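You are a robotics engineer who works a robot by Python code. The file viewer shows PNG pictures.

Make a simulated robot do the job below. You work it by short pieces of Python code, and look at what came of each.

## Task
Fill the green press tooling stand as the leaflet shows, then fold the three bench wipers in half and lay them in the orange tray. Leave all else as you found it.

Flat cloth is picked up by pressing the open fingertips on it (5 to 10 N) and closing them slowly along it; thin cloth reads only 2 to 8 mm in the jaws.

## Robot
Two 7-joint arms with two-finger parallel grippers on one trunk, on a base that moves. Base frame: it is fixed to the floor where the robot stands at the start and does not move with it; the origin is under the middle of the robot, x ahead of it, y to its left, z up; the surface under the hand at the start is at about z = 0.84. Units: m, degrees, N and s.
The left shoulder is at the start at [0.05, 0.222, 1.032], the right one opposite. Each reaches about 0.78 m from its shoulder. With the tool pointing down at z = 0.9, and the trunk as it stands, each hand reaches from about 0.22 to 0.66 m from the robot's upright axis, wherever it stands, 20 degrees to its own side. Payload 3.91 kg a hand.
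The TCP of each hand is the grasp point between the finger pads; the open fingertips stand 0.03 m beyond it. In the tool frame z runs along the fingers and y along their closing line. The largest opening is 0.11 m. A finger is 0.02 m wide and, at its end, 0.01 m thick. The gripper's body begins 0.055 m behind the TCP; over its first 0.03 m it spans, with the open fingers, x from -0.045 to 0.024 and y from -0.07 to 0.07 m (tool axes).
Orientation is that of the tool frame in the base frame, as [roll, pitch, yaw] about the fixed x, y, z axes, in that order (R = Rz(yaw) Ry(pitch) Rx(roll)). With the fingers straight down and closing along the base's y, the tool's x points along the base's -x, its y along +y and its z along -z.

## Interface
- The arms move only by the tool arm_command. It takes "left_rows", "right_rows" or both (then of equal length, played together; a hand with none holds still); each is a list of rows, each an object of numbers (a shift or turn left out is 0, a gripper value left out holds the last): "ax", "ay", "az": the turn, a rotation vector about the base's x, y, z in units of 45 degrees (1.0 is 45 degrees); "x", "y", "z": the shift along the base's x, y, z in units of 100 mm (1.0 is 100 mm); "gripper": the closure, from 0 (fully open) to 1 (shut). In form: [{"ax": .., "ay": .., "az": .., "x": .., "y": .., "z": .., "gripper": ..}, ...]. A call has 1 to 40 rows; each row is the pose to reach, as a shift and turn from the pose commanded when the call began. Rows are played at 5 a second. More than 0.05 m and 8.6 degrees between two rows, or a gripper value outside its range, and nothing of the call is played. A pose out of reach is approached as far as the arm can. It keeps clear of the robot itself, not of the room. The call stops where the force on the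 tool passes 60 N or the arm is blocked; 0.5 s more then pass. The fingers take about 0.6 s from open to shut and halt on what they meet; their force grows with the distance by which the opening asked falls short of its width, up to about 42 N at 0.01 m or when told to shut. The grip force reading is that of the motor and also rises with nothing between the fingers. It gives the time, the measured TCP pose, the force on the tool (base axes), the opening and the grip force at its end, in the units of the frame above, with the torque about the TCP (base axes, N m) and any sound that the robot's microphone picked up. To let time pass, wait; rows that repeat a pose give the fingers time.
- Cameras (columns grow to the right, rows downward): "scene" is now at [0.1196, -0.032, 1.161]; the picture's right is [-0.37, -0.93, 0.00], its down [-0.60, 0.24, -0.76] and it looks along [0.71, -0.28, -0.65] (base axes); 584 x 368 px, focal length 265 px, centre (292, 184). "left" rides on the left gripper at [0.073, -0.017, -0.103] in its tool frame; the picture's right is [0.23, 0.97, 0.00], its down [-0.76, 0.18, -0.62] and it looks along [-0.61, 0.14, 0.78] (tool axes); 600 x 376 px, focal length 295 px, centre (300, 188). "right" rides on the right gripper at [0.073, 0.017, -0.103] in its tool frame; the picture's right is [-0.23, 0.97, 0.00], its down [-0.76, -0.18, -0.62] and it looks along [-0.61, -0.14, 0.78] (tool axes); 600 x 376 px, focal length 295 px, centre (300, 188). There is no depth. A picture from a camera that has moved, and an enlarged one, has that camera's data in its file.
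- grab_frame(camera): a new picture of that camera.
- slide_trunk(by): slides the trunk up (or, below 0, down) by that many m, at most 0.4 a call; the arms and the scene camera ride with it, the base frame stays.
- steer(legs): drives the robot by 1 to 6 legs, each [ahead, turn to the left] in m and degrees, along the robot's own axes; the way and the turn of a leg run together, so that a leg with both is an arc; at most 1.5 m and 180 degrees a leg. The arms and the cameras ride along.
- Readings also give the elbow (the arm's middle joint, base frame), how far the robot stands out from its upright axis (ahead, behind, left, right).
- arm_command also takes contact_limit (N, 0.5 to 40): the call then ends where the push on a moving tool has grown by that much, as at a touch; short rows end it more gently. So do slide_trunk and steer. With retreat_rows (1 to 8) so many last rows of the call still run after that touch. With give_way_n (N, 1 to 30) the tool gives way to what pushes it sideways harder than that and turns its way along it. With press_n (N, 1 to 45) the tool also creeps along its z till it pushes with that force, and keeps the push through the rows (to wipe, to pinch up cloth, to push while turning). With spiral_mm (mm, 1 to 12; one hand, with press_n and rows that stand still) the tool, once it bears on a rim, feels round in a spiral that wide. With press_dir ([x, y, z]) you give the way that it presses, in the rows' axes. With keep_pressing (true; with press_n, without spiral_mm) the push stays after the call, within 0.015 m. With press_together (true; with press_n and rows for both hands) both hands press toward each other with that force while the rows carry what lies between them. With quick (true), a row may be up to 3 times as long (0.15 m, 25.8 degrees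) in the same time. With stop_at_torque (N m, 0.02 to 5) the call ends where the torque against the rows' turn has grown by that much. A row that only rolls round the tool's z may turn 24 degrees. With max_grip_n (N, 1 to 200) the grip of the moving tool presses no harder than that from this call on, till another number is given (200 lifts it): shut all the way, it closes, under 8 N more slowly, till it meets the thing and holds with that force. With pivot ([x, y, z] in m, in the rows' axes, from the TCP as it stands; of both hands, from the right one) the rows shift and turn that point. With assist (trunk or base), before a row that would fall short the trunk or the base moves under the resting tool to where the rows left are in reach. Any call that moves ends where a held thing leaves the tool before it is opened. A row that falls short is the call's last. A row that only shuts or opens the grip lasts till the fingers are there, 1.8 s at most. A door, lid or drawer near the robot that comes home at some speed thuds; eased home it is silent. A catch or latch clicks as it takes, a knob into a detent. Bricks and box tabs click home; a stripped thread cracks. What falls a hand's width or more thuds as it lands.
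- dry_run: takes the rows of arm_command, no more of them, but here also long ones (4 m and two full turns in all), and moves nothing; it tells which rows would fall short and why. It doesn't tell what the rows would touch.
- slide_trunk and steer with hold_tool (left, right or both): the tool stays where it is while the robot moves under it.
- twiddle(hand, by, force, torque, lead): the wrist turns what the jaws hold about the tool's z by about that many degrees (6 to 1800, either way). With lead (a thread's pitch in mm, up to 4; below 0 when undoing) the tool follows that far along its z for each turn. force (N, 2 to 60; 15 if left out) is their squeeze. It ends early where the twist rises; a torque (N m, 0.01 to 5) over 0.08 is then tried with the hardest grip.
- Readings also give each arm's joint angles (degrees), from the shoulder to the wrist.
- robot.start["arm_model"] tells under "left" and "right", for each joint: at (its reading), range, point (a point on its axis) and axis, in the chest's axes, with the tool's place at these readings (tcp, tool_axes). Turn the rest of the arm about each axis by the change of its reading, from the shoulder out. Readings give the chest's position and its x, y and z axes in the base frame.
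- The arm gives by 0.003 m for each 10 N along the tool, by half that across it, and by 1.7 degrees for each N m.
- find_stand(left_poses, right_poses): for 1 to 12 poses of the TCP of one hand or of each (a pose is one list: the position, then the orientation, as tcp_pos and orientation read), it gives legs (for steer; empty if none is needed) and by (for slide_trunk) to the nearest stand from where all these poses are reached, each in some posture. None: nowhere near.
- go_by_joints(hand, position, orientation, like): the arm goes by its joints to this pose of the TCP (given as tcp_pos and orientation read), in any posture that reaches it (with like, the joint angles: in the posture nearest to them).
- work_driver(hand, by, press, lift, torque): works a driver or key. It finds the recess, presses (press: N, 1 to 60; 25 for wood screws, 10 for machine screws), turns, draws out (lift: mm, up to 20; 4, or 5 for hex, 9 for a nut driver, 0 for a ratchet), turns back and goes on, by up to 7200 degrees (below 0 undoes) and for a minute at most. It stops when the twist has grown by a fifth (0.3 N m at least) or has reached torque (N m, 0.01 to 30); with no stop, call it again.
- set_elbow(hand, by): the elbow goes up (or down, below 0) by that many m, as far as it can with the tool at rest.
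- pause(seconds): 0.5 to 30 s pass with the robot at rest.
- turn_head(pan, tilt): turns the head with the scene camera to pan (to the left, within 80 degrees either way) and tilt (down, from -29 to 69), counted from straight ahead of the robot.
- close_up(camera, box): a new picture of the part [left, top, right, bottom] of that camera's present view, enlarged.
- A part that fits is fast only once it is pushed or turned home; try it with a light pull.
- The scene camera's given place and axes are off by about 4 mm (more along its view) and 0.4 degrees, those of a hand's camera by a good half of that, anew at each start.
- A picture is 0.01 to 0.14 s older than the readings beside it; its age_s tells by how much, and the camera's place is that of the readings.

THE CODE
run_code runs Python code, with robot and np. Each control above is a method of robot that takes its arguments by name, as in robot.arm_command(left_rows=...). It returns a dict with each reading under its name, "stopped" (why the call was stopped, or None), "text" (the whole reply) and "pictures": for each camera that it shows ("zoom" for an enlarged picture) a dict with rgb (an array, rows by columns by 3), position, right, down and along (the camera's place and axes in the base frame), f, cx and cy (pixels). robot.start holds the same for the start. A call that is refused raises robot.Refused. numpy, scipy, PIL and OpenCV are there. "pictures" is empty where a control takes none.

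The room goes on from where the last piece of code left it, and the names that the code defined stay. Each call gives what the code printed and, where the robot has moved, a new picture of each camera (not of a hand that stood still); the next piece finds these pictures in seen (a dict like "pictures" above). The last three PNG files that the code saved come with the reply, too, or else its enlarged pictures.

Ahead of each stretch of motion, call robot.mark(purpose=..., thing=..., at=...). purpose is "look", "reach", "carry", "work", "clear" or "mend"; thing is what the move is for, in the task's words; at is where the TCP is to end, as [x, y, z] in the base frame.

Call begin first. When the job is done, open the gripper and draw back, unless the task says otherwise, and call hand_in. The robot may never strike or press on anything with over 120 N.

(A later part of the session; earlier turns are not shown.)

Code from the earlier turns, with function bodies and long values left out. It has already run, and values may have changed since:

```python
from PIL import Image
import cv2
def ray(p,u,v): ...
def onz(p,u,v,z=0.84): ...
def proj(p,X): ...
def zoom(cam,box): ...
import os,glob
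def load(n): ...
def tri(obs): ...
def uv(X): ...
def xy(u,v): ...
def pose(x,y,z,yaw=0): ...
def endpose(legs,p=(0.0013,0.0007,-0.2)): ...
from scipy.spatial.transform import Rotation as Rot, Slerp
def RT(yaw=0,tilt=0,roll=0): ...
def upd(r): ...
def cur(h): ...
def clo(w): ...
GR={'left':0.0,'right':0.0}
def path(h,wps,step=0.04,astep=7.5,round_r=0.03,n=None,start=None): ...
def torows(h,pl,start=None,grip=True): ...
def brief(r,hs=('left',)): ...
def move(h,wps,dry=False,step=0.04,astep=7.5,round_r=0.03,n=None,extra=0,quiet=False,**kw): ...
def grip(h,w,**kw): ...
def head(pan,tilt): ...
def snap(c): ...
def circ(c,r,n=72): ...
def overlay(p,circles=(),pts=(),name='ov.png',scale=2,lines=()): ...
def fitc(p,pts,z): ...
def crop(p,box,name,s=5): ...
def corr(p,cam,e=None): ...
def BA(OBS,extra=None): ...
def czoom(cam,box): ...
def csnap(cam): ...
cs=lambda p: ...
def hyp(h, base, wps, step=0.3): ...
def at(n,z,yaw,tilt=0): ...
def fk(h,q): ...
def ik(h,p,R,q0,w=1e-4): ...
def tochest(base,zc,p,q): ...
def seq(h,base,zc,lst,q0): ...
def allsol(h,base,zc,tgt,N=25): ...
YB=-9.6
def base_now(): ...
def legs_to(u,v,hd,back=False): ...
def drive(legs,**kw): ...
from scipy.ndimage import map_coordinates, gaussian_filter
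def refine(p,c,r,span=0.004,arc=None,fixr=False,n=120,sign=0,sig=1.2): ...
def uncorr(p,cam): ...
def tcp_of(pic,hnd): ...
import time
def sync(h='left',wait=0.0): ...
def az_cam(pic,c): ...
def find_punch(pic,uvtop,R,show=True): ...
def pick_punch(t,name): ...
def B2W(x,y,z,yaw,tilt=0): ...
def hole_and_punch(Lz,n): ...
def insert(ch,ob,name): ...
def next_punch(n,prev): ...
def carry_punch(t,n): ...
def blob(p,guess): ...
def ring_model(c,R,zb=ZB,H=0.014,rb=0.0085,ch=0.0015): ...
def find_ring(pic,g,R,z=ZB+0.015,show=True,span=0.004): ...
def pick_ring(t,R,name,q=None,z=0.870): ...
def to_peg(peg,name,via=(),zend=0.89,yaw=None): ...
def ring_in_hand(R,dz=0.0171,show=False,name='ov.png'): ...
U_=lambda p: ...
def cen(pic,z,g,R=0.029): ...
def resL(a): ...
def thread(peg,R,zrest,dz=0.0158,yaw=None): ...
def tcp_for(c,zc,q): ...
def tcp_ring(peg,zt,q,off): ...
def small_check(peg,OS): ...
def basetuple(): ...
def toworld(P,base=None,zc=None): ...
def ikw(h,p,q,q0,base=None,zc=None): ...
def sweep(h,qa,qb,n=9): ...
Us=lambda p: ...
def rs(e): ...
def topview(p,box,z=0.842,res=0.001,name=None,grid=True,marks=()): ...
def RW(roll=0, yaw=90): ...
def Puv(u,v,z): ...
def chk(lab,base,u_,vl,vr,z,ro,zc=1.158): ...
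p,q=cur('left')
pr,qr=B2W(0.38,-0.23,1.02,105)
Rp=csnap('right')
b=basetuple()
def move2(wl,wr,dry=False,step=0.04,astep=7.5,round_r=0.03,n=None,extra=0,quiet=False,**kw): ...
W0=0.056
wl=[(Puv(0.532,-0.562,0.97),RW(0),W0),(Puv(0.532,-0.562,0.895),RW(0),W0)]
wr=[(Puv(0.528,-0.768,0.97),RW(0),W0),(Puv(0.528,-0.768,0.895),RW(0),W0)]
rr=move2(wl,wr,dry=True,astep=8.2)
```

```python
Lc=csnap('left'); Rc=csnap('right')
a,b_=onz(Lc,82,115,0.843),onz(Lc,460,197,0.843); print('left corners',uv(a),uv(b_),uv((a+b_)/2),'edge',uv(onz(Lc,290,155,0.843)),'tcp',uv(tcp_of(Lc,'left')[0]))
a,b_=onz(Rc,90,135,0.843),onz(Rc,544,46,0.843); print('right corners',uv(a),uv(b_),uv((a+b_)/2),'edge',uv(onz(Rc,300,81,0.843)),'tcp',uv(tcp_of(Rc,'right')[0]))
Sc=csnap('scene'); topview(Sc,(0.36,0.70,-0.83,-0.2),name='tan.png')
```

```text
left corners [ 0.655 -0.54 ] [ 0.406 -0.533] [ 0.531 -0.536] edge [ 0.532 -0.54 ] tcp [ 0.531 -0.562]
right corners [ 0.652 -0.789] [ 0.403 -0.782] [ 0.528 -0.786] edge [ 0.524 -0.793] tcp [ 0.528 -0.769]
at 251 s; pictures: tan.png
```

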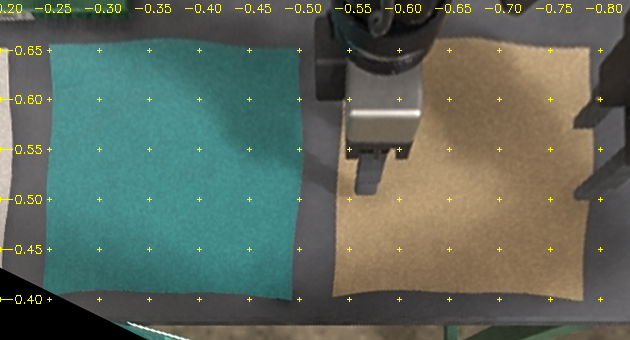

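```python
def down_and_pinch(name,pl,pr_,nclose=8):
    sync('left'); sync('right')
    robot.mark(purpose='reach',thing=name,at=Puv(*pl,0.872).tolist())
    move2([(Puv(*pl,0.876),RW(0))],[(Puv(*pr_,0.876),RW(0))],step=0.012,quiet=True)
    robot.mark(purpose='work',thing=name,at=Puv(*pl,0.872).tolist())
    g0=clo(W0); rows=[{'gripper':g0}]+[{'gripper':float(g0+(1-g0)*(i+1)/nclose)} for i in range(nclose)]+[{'gripper':1.0}]
    r=upd(robot.arm_command(left_rows=rows,right_rows=rows,press_n=7,max_grip_n=25)); GR['left']=GR['right']=1.0; brief(r,('left','right')); return r
r=down_and_pinch('tan wiper',(0.531,-0.562),(0.528,-0.769))
```

```text
t=256.4 stopped=None
 left: [0.4306, -0.6429, 0.8715] [-179.8, -0.3, -99.8] F=[-0.3, -0.9, 6.4] T=[0.05, 0.0, 0.01] open=0.0023 grip=26.0
   q=[80.8, 19.2, -99.7, 108.9, -102.7, 80.7, 17.4] elbow=[0.542, -0.381, 1.111]
 right: [0.3931, -0.8446, 0.8721] [-179.9, 0.3, -99.4] F=[-0.8, 1.1, 5.7] T=[-0.01, -0.07, -0.13] open=0.0023 grip=26.4
   q=[77.5, 47.8, -94.0, 110.7, 77.5, -80.5, -42.0] elbow=[0.159, -1.007, 1.113]
  left joints allow a turn about the tool's z of: [190.0, -170.0] | right joints allow a turn about the tool's z of: [220.0, -130.0] | stops so far: 1
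at 256 s; pictures: scene, right, left
```

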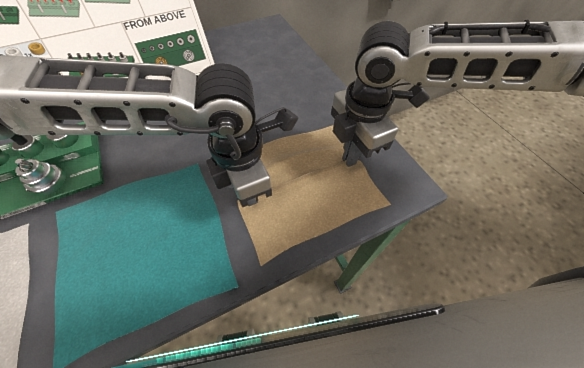

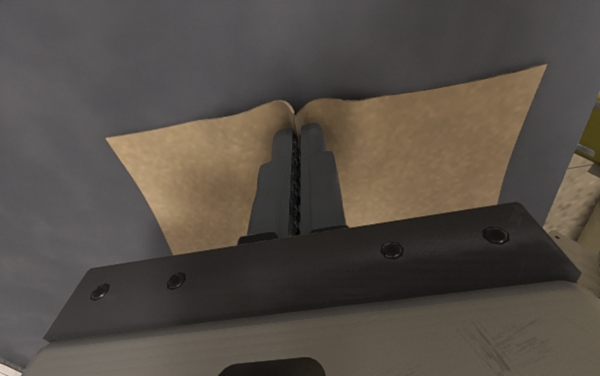

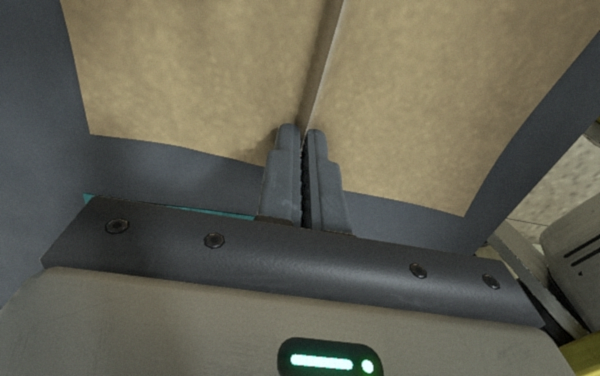

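```python
Lc=csnap('left'); Rc=csnap('right')
for c,pts,h in ((Lc,((90,134),(464,217)),'left'),(Rc,((106,138),(547,64)),'right')):
    print(h,[uv(onz(c,*x,0.843)) for x in pts],uv(tcp_of(c,h)[0]))
Zr1=czoom('right',[230,70,370,158])
sync('left'); sync('right'); pl,ql=cur('left'); pr,qr=cur('right')
robot.mark(purpose='work',thing='tan wiper',at=[pl[0],pl[1],1.03])
r=move2([([pl[0],pl[1],1.03],RW(0))],[([pr[0],pr[1],1.03],RW(0))],step=0.018)
```

```text
left [array([ 0.638, -0.544]), array([ 0.416, -0.534])] [ 0.531 -0.562]
right [array([ 0.625, -0.793]), array([ 0.416, -0.782])] [ 0.528 -0.768]
t=258.8 stopped=None
 left: [0.4303, -0.6428, 1.0281] [-179.9, -0.2, -99.7] F=[0.2, 0.0, -0.6] T=[-0.28, -0.04, -0.16] open=0.0023 grip=25.7
   q=[96.0, 19.9, -84.9, 111.2, -82.3, 94.5, 17.8] elbow=[0.545, -0.379, 1.192]
 right: [0.3924, -0.8449, 1.0264] [179.8, -0.1, -100.0] F=[0.2, 0.6, -0.6] T=[0.13, 0.13, -0.18] open=0.0023 grip=26.1
   q=[93.9, 48.5, -83.7, 113.1, 96.1, -97.6, -40.5] elbow=[0.16, -1.011, 1.177]
  left joints allow a turn about the tool's z of: [190.0, -200.0] | right joints allow a turn about the tool's z of: [210.0, -130.0] | stops so far: 1
at 259 s; pictures: scene, right, left, 432_zoom.png
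```

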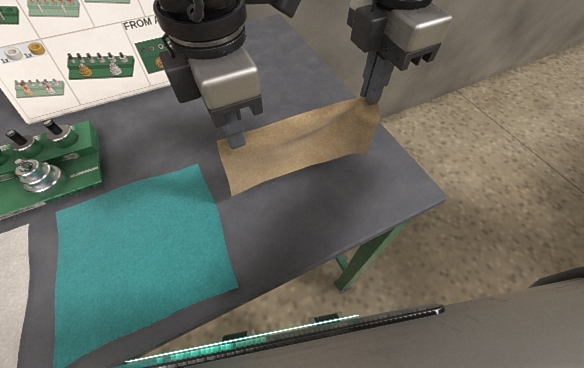

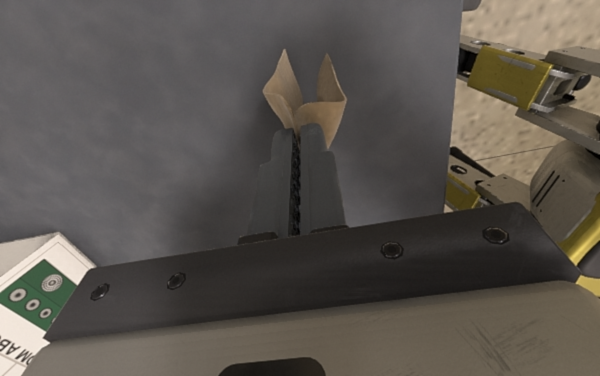

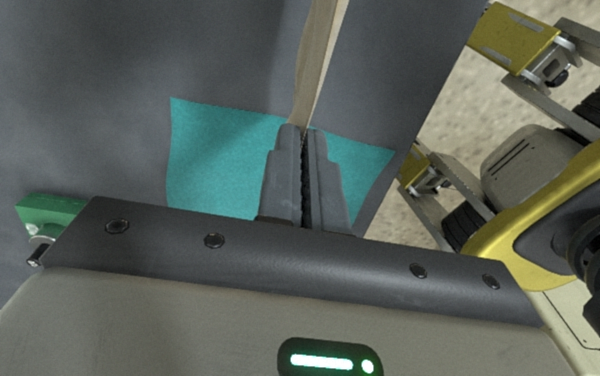

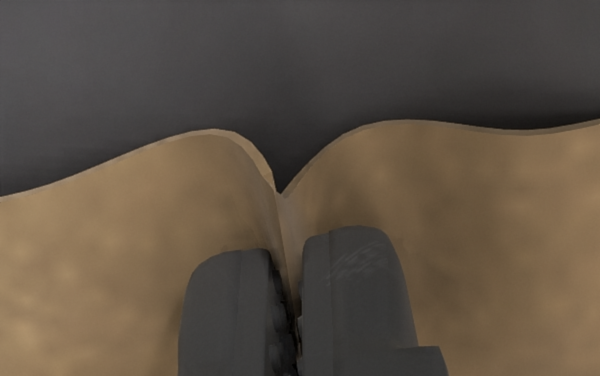

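```python
Zs1=czoom('scene',[200,80,400,206]); Zr2=czoom('right',[225,40,385,140])
robot.mark(purpose='carry',thing='tan wiper',at=Puv(0.715,0.333,0.885).tolist())
lg=legs_to(0.19,0.09,10); print(lg)
r=drive(lg)
head(2,45)
```

```text
[[0, 107.08144842713114], [0.5730274565118139, 0], [0, -80.78144842713115]]
t=271.9 stopped=None
 left: [0.5511, 0.0633, 1.0273] [179.8, 0.1, -76.7] F=[-0.4, 1.1, -0.3] T=[-0.45, -0.21, -0.12] open=0.0023 grip=25.6
   q=[95.9, 19.7, -85.0, 110.7, -82.2, 94.7, 17.4] elbow=[0.553, 0.35, 1.192]
 right: [0.5948, -0.1377, 1.0261] [-179.8, -0.2, -77.0] F=[0.1, 2.5, 0.2] T=[-0.26, 0.15, -0.02] open=0.0023 grip=25.7
   q=[93.7, 48.6, -83.6, 113.3, 95.7, -97.5, -40.4] elbow=[0.445, -0.382, 1.177]
  stops so far: 1
base [0.192 0.096 6.8  ] [0.46, 0.29, 0.36, 0.49]
at 273 s; pictures: scene, right, left, 437_zoom.png, 438_zoom.png
```

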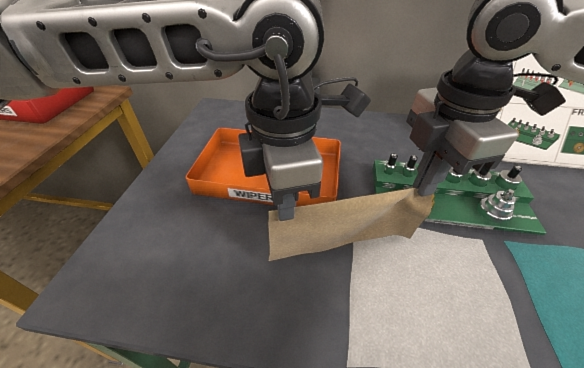

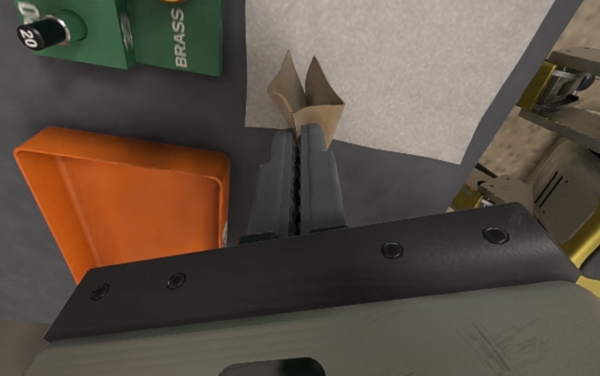

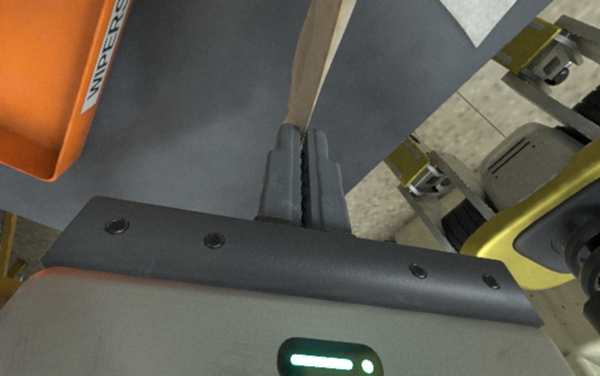

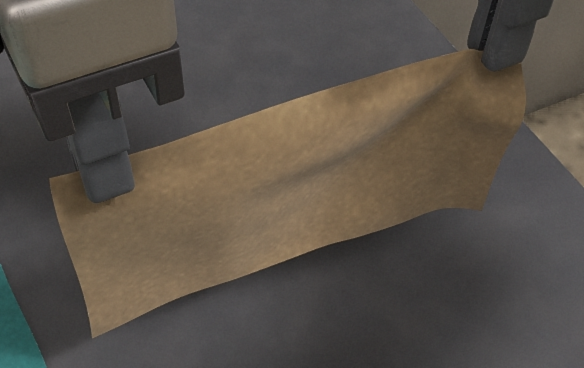

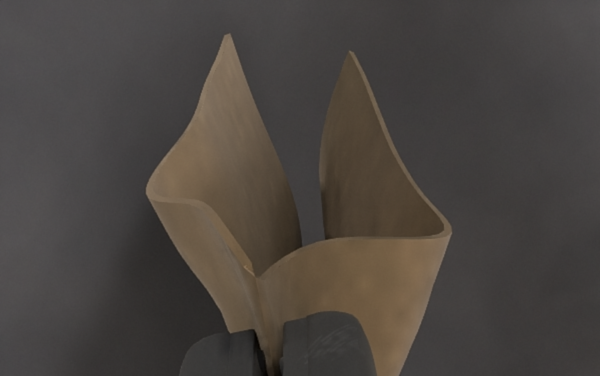

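```python
Lc=csnap('left'); Rc=csnap('right'); Sc=csnap('scene')
for n,ob_ in dict(BR=[(Rc,14,151),(Sc,339,140)],FR=[(Rc,222,181),(Sc,338,187)],FL=[(Lc,52,180),(Sc,186,176)]).items():
    X,e=tri(ob_); print(n,uv(X),X[2].round(3),e)
print('BL',uv(onz(Sc,217,128,0.89)))
Zt=czoom('scene',[175,110,355,223])
def tip(u,v,z,ro): return Puv(u,v,z)-0.03*RW(ro).apply([0,0,1])
def two(pts,vl,vr,op=None): 
    return [[(tip(u_,v_,z,ro),RW(ro))+((op,) if op is not None else ()) for u_,z,ro in pts] for v_ in (vl,vr)]
sync('left'); sync('right')
print(np.linalg.norm(cur('left')[0]-cur('right')[0]))
VL,VR=0.334,0.128
app=[(0.62,1.025,6),(0.78,1.025,18),(0.845,0.995,18),(0.845,0.972,18)]
lay=[(0.822,0.947,18),(0.727,0.854,18)]
rr=move2(*two(app+lay,VL,VR),dry=True,step=0.03)
```

```text
BR [0.867 0.077] 0.891 [array([-0.4,  0.2]), array([0. , 0.2])]
FR [0.674 0.072] 0.91 [array([-6.2,  5.7]), array([1.9, 3.7])]
FL [0.678 0.39 ] 0.893 [array([-2.7,  1.5]), array([0.6, 1.1])]
BL [0.871 0.394]
0.2069839914294428
22 rows: every row is in reach
at 273 s; pictures: scene, 445_zoom.png
```

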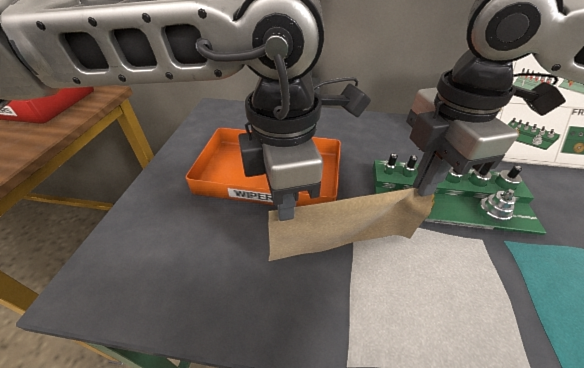

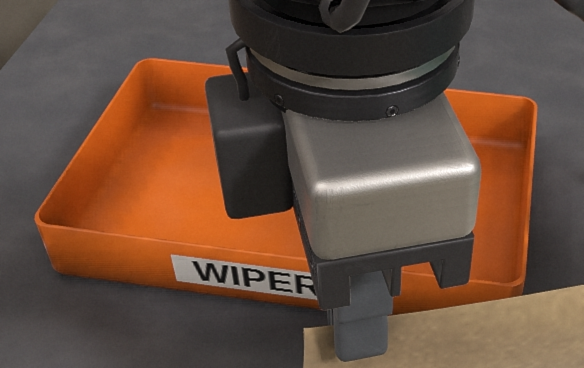

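```python
def pair(pts,vc,half,dry=False,step=0.03,astep=6.5,round_r=0.025,n=None,op=None,**kw):
    """pts: (u,z,roll) of the fingertips; both hands move as one"""
    pl,ql=cur('left'); pr,qr=cur('right'); pm=(pl+pr)/2; qm=Slerp([0,1],Rot.concatenate([ql,qr]))(0.5)
    wp=[(tip(x[0],vc if len(x)<4 else x[3],x[1],x[2]),RW(x[2])) for x in pts]
    mid=path('left',wp,step,astep,round_r,n,start=(pm,qm)); N=len(mid); rows={}
    for h,p0,q0,sg in (('left',pl,ql,-1),('right',pr,qr,1)):
        o0=qm.inv().apply(p0-pm); o1=np.array([sg*half,0,0]); dq=(qm.inv()*q0).as_rotvec(); out=[]
        for i,(p_,q_,_) in enumerate(mid):
            s_=min(1,(i+1)/max(1,N*0.6)); out.append((p_+q_.apply(o0+(o1-o0)*s_),q_*Rot.from_rotvec(dq*(1-s_)),clo(op) if op is not None else GR[h]))
        rows[h+'_rows']=torows(h,out,grip=op is not None)
    if dry:
        r=robot.dry_run(**rows); print(N,'rows:',r['text']); return r
    r=upd(robot.arm_command(**rows,**kw))
    if op is not None: GR['left']=GR['right']=clo(op)
    brief(r,('left','right')); return r
VC=0.2335; HF=0.1035
app=[(0.60,1.025,4,0.17),(0.70,1.027,12,VC),(0.80,1.02,18,VC),(0.843,0.995,18,VC),(0.845,0.972,18,VC)]
rr=pair(app,VC,HF,dry=True)
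if 'every row' in rr['text']: r=pair(app,VC,HF)
```

```text
15 rows: every row is in reach
t=276.6 stopped=None
 left: [0.8812, 0.1928, 1.0] [-161.9, 0.0, -99.6] F=[0.2, 0.2, -0.3] T=[-0.24, -0.07, -0.07] open=0.0023 grip=26.0
   q=[90.1, 13.8, -84.0, 39.3, -100.4, 76.7, -71.1] elbow=[0.56, 0.32, 1.163]
 right: [0.8462, -0.0097, 1.0003] [-162.0, -0.1, -99.6] F=[-0.8, 1.0, 0.7] T=[-0.18, 0.17, 0.16] open=0.0023 grip=25.7
   q=[91.9, -1.2, -89.1, 36.6, 77.6, -79.4, -44.2] elbow=[0.542, -0.149, 1.17]
  left joints allow a turn about the tool's z of: [100.0, -240.0] | right joints allow a turn about the tool's z of: [220.0, -120.0] | stops so far: 1
at 277 s; pictures: scene, right, left
```

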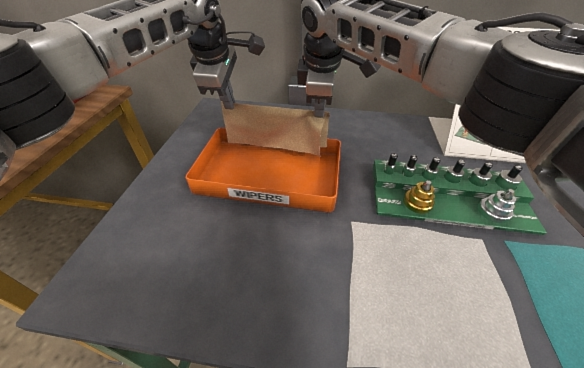

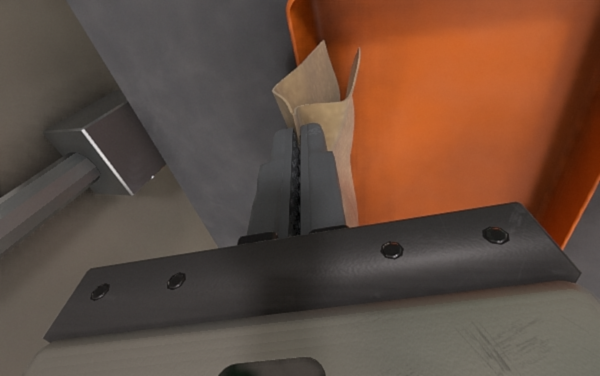

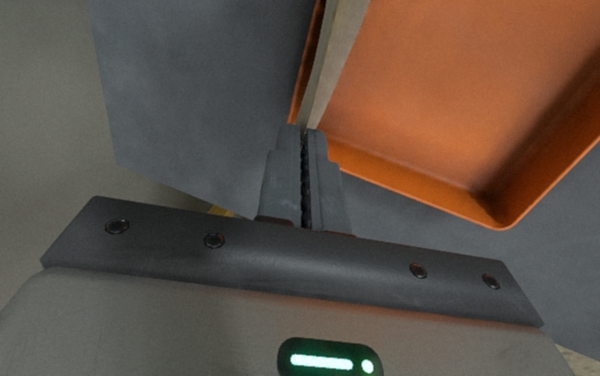

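```python
Zt=czoom('scene',[195,85,355,186]); Zr=czoom('right',[240,20,400,140])
```

```text
at 279 s; pictures: 453_zoom.png, 454_zoom.png
```

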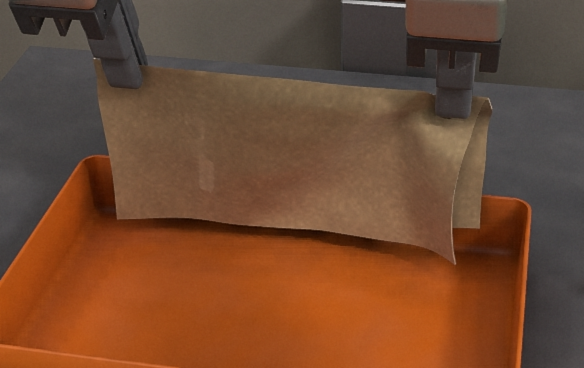

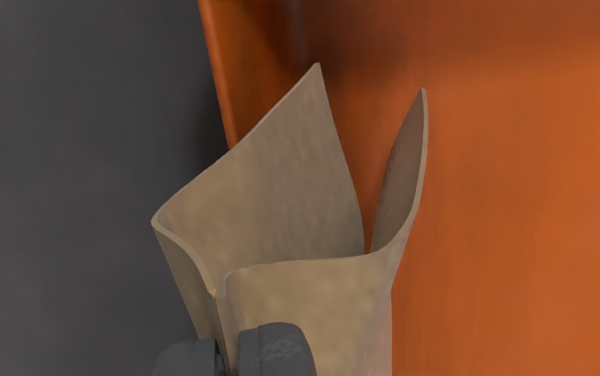

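```python
for n,ob_ in dict(nearR=[(Zt,455,265),(Zr,424,88)],farR=[(Zt,480,228),(Zr,318,62)],crease=[(Zt,489,98),(Zr,218,296)]).items():
    X,e=tri(ob_); print(n,uv(X),X[2].round(3),e)
for z in (0.85,0.86,0.87): print(z,uv(onz(Zt,117,219,z)),uv(onz(Zt,280,228,z)))
```

```text
nearR [0.832 0.12 ] 0.857 [array([-0.9, -0.5]), array([ 0.4, -3. ])]
farR [0.851 0.106] 0.876 [array([-0.9, -0.5]), array([ 0.3, -3.4])]
crease [0.841 0.11 ] 0.98 [array([-1., -1.]), array([ 1.4, -5.6])]
0.85 [0.854 0.368] [0.862 0.248]
0.86 [0.841 0.362] [0.849 0.245]
0.87 [0.828 0.356] [0.836 0.242]
at 279 s; pictures: none, as the robot has not moved
```

```python
sync('left'); sync('right')
lay=[(0.822,0.95,18),(0.775,0.899,18),(0.727,0.855,18)]
r=pair(lay,VC,HF,step=0.014,round_r=0.01)
time.sleep(0.3)
Zt=czoom('scene',[180,110,360,223])
```

```text
t=285.2 stopped=None
 left: [0.7651, 0.2118, 0.8838] [-161.8, -0.1, -99.6] F=[-0.4, -0.5, 1.1] T=[-0.13, -0.11, 0.02] open=0.0023 grip=25.7
   q=[77.9, 37.0, -90.2, 85.5, -112.0, 68.6, -44.4] elbow=[0.515, 0.4331, 1.108]
 right: [0.7295, 0.0091, 0.8841] [-161.9, 0.0, -99.6] F=[0.8, 0.9, 1.9] T=[0.21, 0.28, 0.08] open=0.0023 grip=25.6
   q=[83.3, 13.8, -98.9, 80.1, 67.2, -74.3, -11.5] elbow=[0.532, -0.227, 1.123]
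  left joints allow a turn about the tool's z of: [130.0, -250.0] | right joints allow a turn about the tool's z of: [230.0, -160.0] | stops so far: 1
at 285 s; pictures: scene, right, left, 458_zoom.png
```

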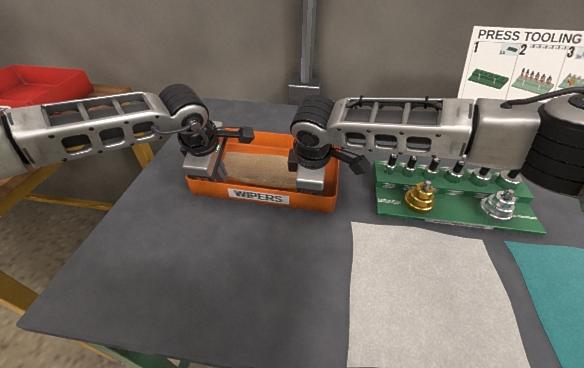

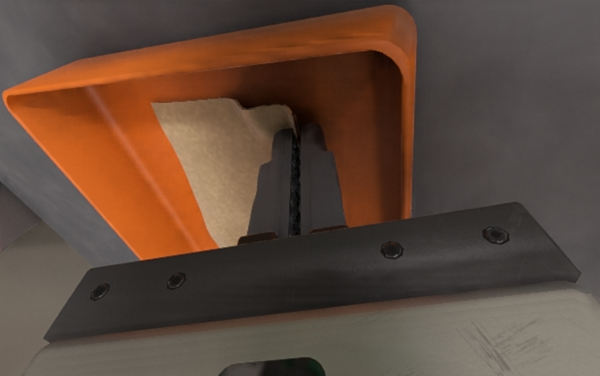

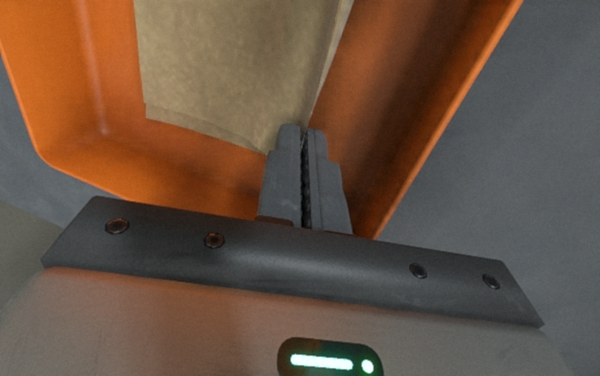

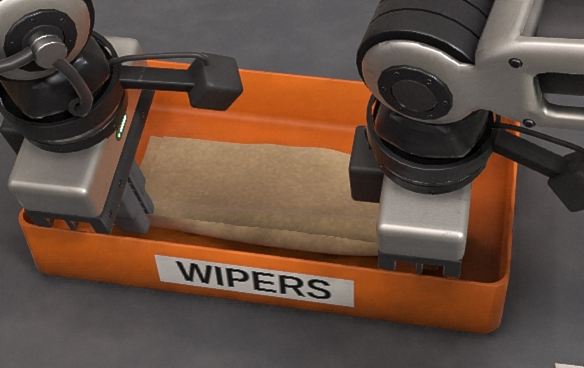

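```python
Zr=czoom('right',[130,70,350,208]); Zl=czoom('left',[120,30,360,180])
def release(ue,ze,name):
    sync('left'); sync('right')
    robot.mark(purpose='clear',thing=name,at=tip(ue-0.03,VC+HF,0.95,18).tolist())
    g=clo(0.018); rows=[{'gripper':g}]
    r=upd(robot.arm_command(left_rows=rows,right_rows=rows)); GR['left']=GR['right']=g
    sync('left'); sync('right')
    return pair([(ue-0.017,ze+0.045,18),(ue-0.04,0.96,16)],VC,HF,step=0.022,round_r=0.01)
r=release(0.727,0.855,'tan wiper')
Image.fromarray(Zr['rgb']).save('a.png'); Image.fromarray(Zl['rgb']).save('b.png')
```

```text
t=292.2 stopped=None
 left: [0.7264, 0.2188, 0.9893] [-164.2, -0.1, -99.9] F=[0.2, 0.5, -1.2] T=[-0.27, -0.06, 0.0] open=0.0182 grip=0.0
   q=[89.3, 43.0, -86.7, 97.8, -101.8, 82.1, -42.0] elbow=[0.503, 0.459, 1.158]
 right: [0.6915, 0.0151, 0.9892] [-163.8, -0.2, -99.6] F=[0.3, -0.3, -1.1] T=[-0.04, 0.13, -0.26] open=0.0182 grip=0.0
   q=[93.6, 16.9, -92.3, 91.4, 77.4, -86.5, -8.0] elbow=[0.53, -0.2431, 1.177]
  left joints allow a turn about the tool's z of: [130.0, -220.0] | right joints allow a turn about the tool's z of: [190.0, -160.0] | stops so far: 1
at 292 s; pictures: scene, right, left, a.png, b.png
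```

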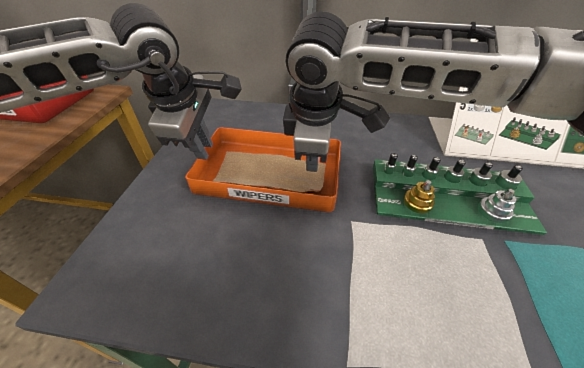

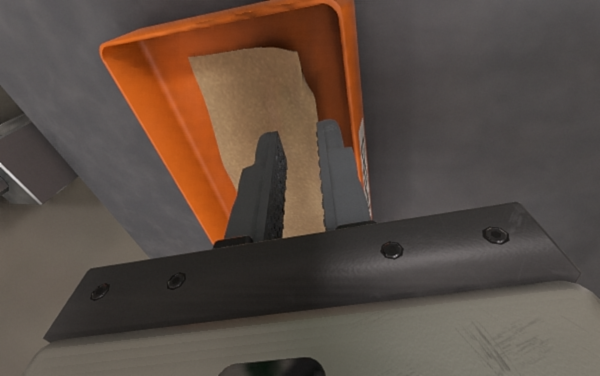

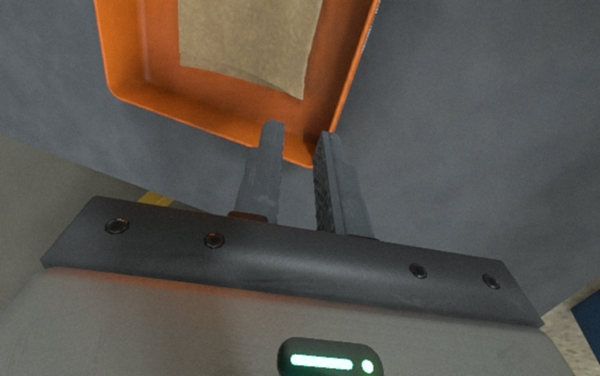

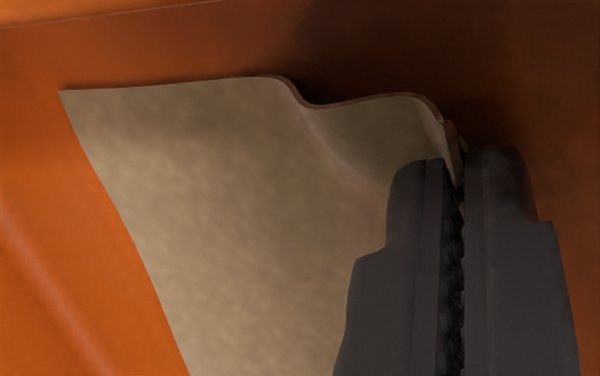

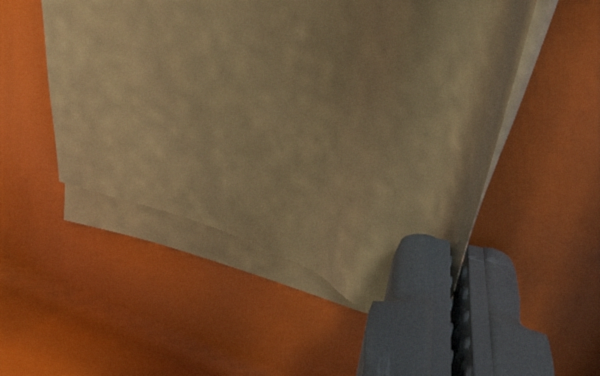

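```python
Zr=czoom('right',[150,20,370,158]); Zl=czoom('left',[150,0,350,125]); Zt=czoom('scene',[195,125,345,219])
bx=(0.66,0.88,0.06,0.40)
a=topview(Zr,bx,z=0.847,res=0.0005,name='a.png'); b_=topview(Zl,bx,z=0.847,res=0.0005,name='b.png'); c=topview(Zt,bx,z=0.847,res=0.0005,name='c.png')
Image.fromarray(np.vstack([np.array(Image.open(n)) for n in('a.png','b.png','c.png')])).save('top.png')
Image.fromarray(Zr['rgb']).save('a.png'); Image.fromarray(Zt['rgb']).save('b.png'); os.remove('c.png')
```

```text
at 292 s; pictures: top.png, a.png, b.png
```

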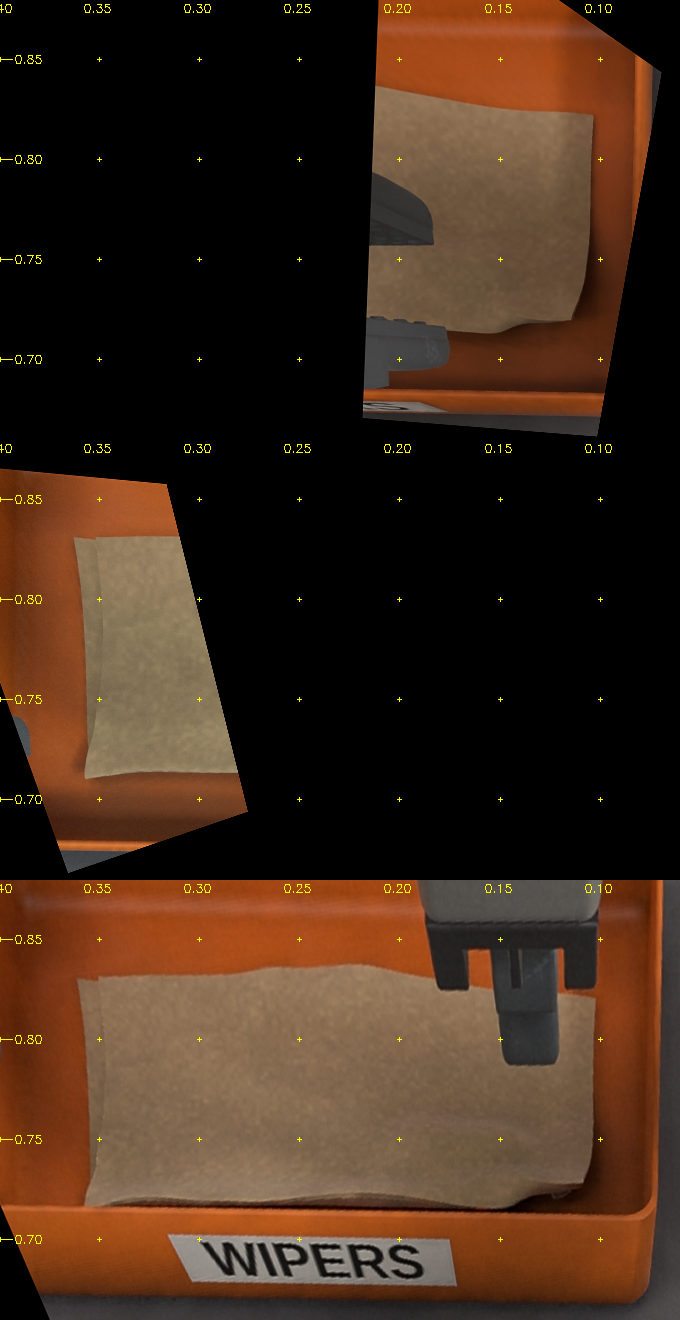

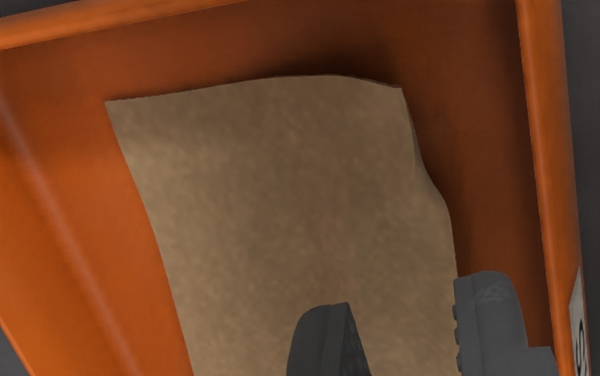

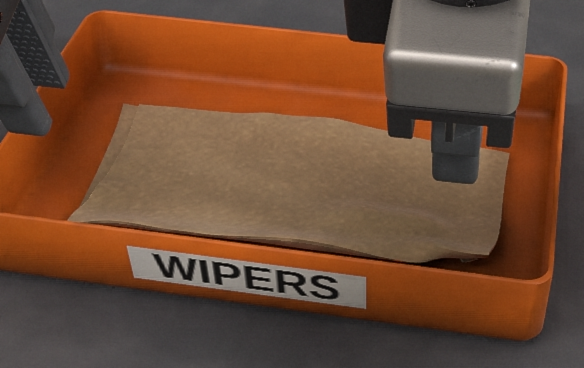

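```python
def enh(p,name,gam=0.55,s=2):
    im=p['rgb'].astype(float)/255; im=(im/np.percentile(im,99.5)).clip(0,1)**gam
    Image.fromarray(cv2.resize((im*255).astype(np.uint8),None,fx=s,fy=s,interpolation=cv2.INTER_CUBIC)).save(name)
Z1_=czoom('scene',[270,155,340,199]); enh(Z1_,'a.png',0.8)
Z2_=czoom('right',[180,30,330,124]); enh(Z2_,'b.png',0.7)
X,e=tri([(Zr,401,88),(Zt,490,254)]); print('crease right',uv(X),X[2].round(3),e)
X,e=tri([(Zr,106,101),(Zt,509,152)]); print('corner right',uv(X),X[2].round(3),e)
```

```text
crease right [0.713 0.109] 0.865 [array([ 1.1, -4.6]), array([-1.7, -1.2])]
corner right [0.82  0.103] 0.849 [array([ 0.2, -0.3]), array([-0.1, -0.1])]
at 292 s; pictures: a.png, b.png
```

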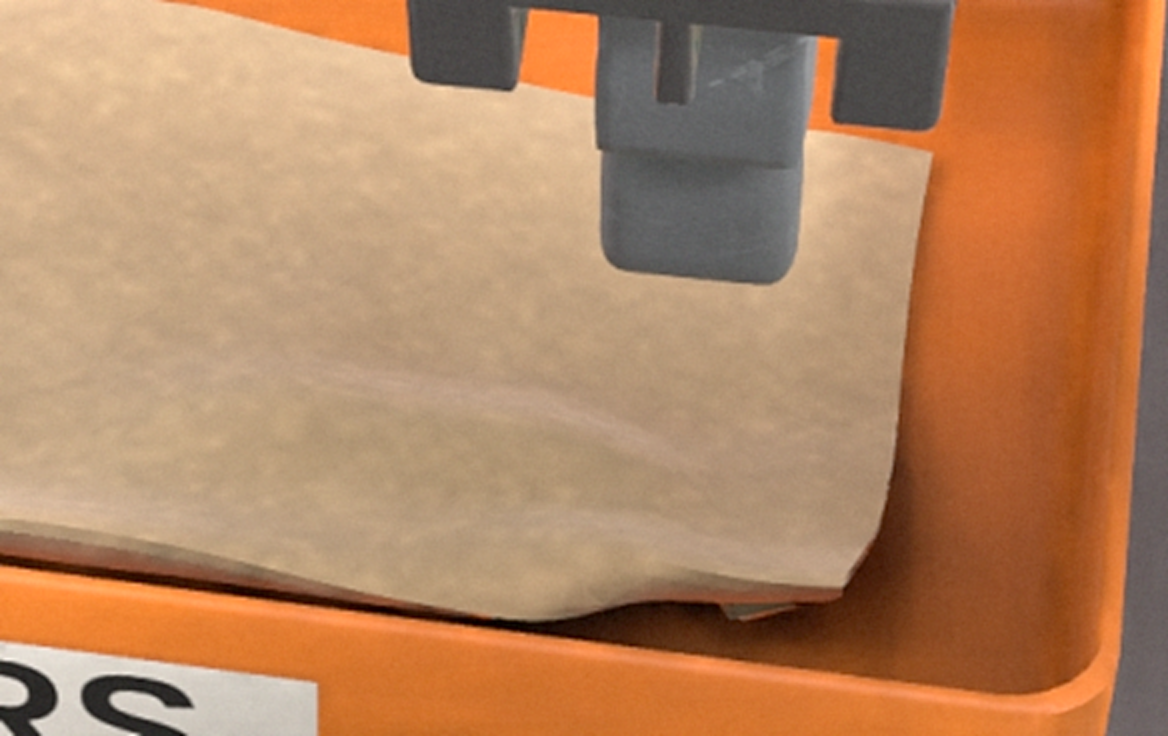

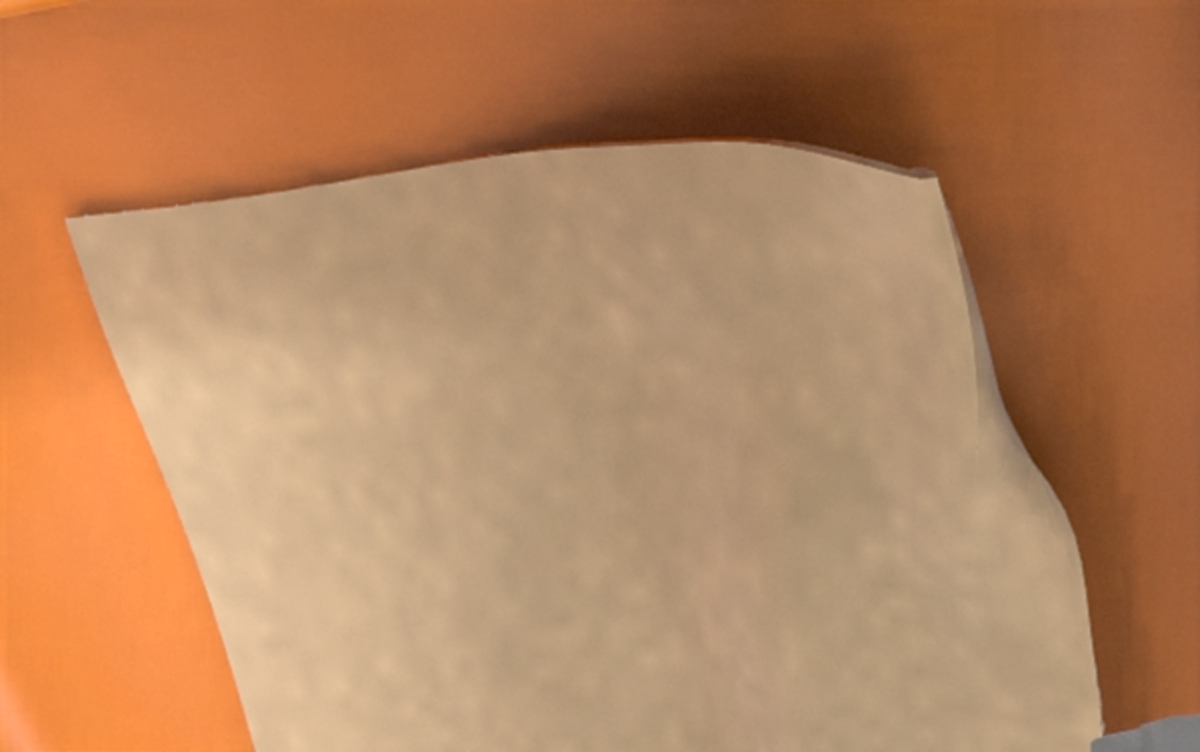

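```python
def avg_zoom(cam,box,k=3):
    ps=[czoom(cam,box) for _ in range(k)]; p=dict(ps[0]); p['rgb']=np.mean([q['rgb'].astype(np.float32) for q in ps],0); print(cam,'frame diff',np.abs(ps[0]['rgb'].astype(float)-ps[1]['rgb']).mean()); return p
def heightmap(pa,pb,bx,zs,res=0.0005,win=12):
    def prep(p,z):
        g=topview(p,bx,z=z,res=res).astype(np.float32).mean(2); return gaussian_filter(g,2.0)-gaussian_filter(g,8)
    sc=[]
    for z in zs:
        a,b=prep(pa,z),prep(pb,z); a=np.clip(a,-3,3); b=np.clip(b,-3,3)
        sc.append(gaussian_filter(a*b,win)/np.sqrt(gaussian_filter(a*a,win)*gaussian_filter(b*b,win)+1e-6))
    sc=np.array(sc); return zs[sc.argmax(0)],sc.max(0)
Pa=avg_zoom('right',[175,35,335,175]); Pb=avg_zoom('scene',[245,145,335,200]); Pc=avg_zoom('scene',[205,140,295,195]); Pl=avg_zoom('left',[165,0,335,107])
zs=np.arange(0.840,0.872,0.0005)
def showh(H,Cn,bx,res=0.0005):
    u0,u1,v0,v1=bx; vs=np.arange(v1-0.005,v0,-0.01)
    print('u\\v  '+' '.join(f'{v*1000:4.0f}' for v in vs))
    for u_ in np.arange(u1-0.005,u0,-0.01):
        i=int((u1-u_)/res); print(f'{u_:.3f} '+' '.join((f'{(H[i,int((v1-v)/res)]-0.84)*1000:4.1f}' if Cn[i,int((v1-v)/res)]>0.55 else '   .') for v in vs))
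bx=(0.71,0.84,0.10,0.22); H,Cn=heightmap(Pa,Pb,bx,zs); showh(H,Cn,bx)
bx=(0.71,0.84,0.27,0.37); H,Cn=heightmap(Pl,Pc,bx,zs); showh(H,Cn,bx)
```

```text
right frame diff 10.541877955082743
scene frame diff 1.3408480370260076
scene frame diff 1.3362616636887037
left frame diff 14.21076536643026
u\v   215  205  195  185  175  165  155  145  135  125  115  105
0.835  6.0  5.5  5.0    .  0.0    .    .    .    .    . 13.5    .
0.825  7.0  6.5  5.5    .  0.0    .    .    .    .    .    .    .
0.815    .    .    .    .  3.0    .    .    .    .    .    . 11.0
0.805    .    .    .  5.0  5.0    .    .    .    .    .    . 13.0
0.795    .    .    .    .    .    .    .    .    .    .    . 13.5
0.785    .    .    .    .    .    .    .    .    .    .    . 13.0
0.775    .    .    .    .    .    .    .    .    .    .    . 13.5
0.765    .    .    .    .    .    .  7.0  6.5    .    .  7.5 14.0
0.755    .    . 14.5    .    .    .    .    .    .    . 17.5 16.5
0.745    .    .    .    .    .    .    .    .    .    . 19.0 19.5
0.735  7.0  8.0    .    .    .    .    . 14.5 13.5 12.5 23.5 22.5
0.725  7.0  8.0  8.5 10.0 12.0 11.0 10.5 10.5 14.5 18.0 19.5 28.0
0.715    .    .    . 10.5 11.0 11.0 11.0 10.5 18.5 20.5 20.0 32.0
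u\v   365  355  345  335  325  315  305  295  285  275
0.835  6.0  6.5  7.5  8.0  8.5    .    .    .    .    .
0.825  0.0  6.0  7.0  7.5  8.0    .    .    .    .    .
0.815  0.0  0.0  6.0  7.0  6.5    .    .    .    .    .
0.805  0.0  1.0  5.0  5.5    .    .    .    .    .    .
0.795  0.0  0.0  5.5  5.5  5.5    .    .    .    .    .
0.785  0.0  0.0  4.5  5.5  5.5    .    .    .    .    .
0.775  0.0  2.5    .    .  5.5  5.5    .    .    .    .
0.765  0.0  3.5  6.5    .  5.0  5.0    .    .    .    .
0.755  0.0  5.0    .  7.0  5.5  5.5    .    .    .    .
0.745  2.5  5.0  8.0  7.0  6.0  6.0    .    .    .    .
0.735  5.5  6.0  8.5    .    .    .    .    .    .    .
0.725    .  8.0 12.5    .    .    .    .    .    .    .
0.715    . 10.0 13.5 15.0 16.0 16.0 15.5 15.0 16.5    .
at 292 s; pictures: 483_zoom.png, 484_zoom.png, 485_zoom.png
```

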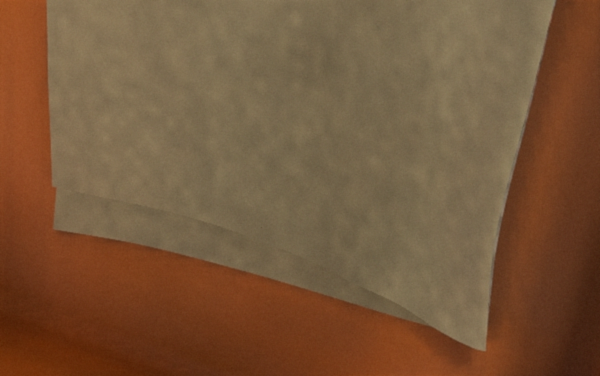

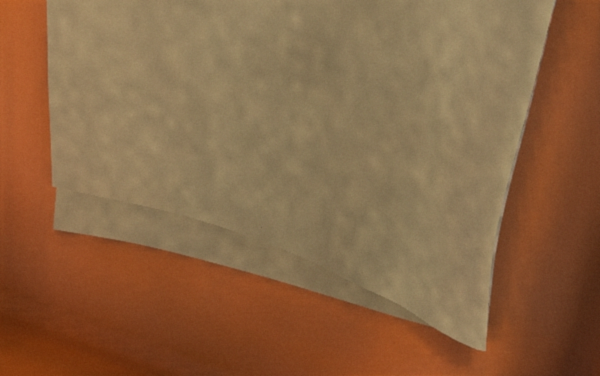

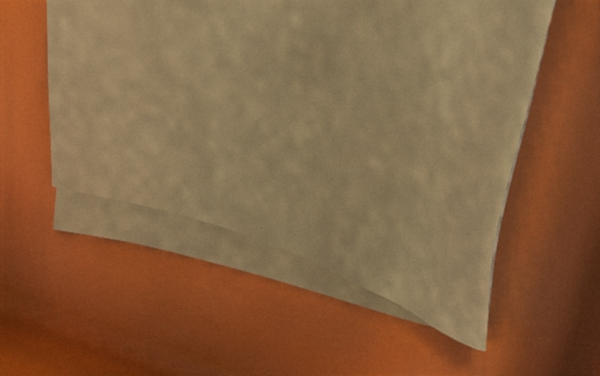

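```python
sync('left'); sync('right')
VW=-0.0885; HFW=0.1145
robot.mark(purpose='reach',thing='white wiper',at=Puv(0.531,VW+HFW,0.872).tolist())
pts=[(0.60,0.985,6,0.12),(0.529,0.985,0,VW)]
rr=pair(pts,VW,HFW,dry=True,step=0.04,op=W0)
if 'every row' in rr['text']:
    r=pair(pts,VW,HFW,step=0.04,op=W0)
    time.sleep(0.2)
    Pb2=czoom('scene',[255,140,345,197]); enh(Pb2,'a.png',0.9)
```

```text
11 rows: every row is in reach
t=295.0 stopped=None
 left: [0.5269, -0.0631, 1.0144] [-179.8, 0.0, -99.5] F=[-0.2, 1.1, 0.6] T=[-0.19, -0.29, -0.07] open=0.0562 grip=0.1
   q=[93.0, -4.9, -84.5, 92.1, -87.0, 95.1, 0.4] elbow=[0.556, 0.223, 1.178]
 right: [0.4876, -0.287, 1.0146] [180.0, -0.1, -99.4] F=[-0.5, 0.6, 1.0] T=[-0.01, 0.24, -0.12] open=0.0562 grip=0.0
   q=[93.2, 88.0, -82.9, 131.5, 96.9, -97.6, -39.3] elbow=[0.26, -0.46, 1.164]
  left joints allow a turn about the tool's z of: [170.0, -170.0] | right joints allow a turn about the tool's z of: [210.0, -130.0] | stops so far: 1
at 295 s; pictures: scene, right, left, a.png
```

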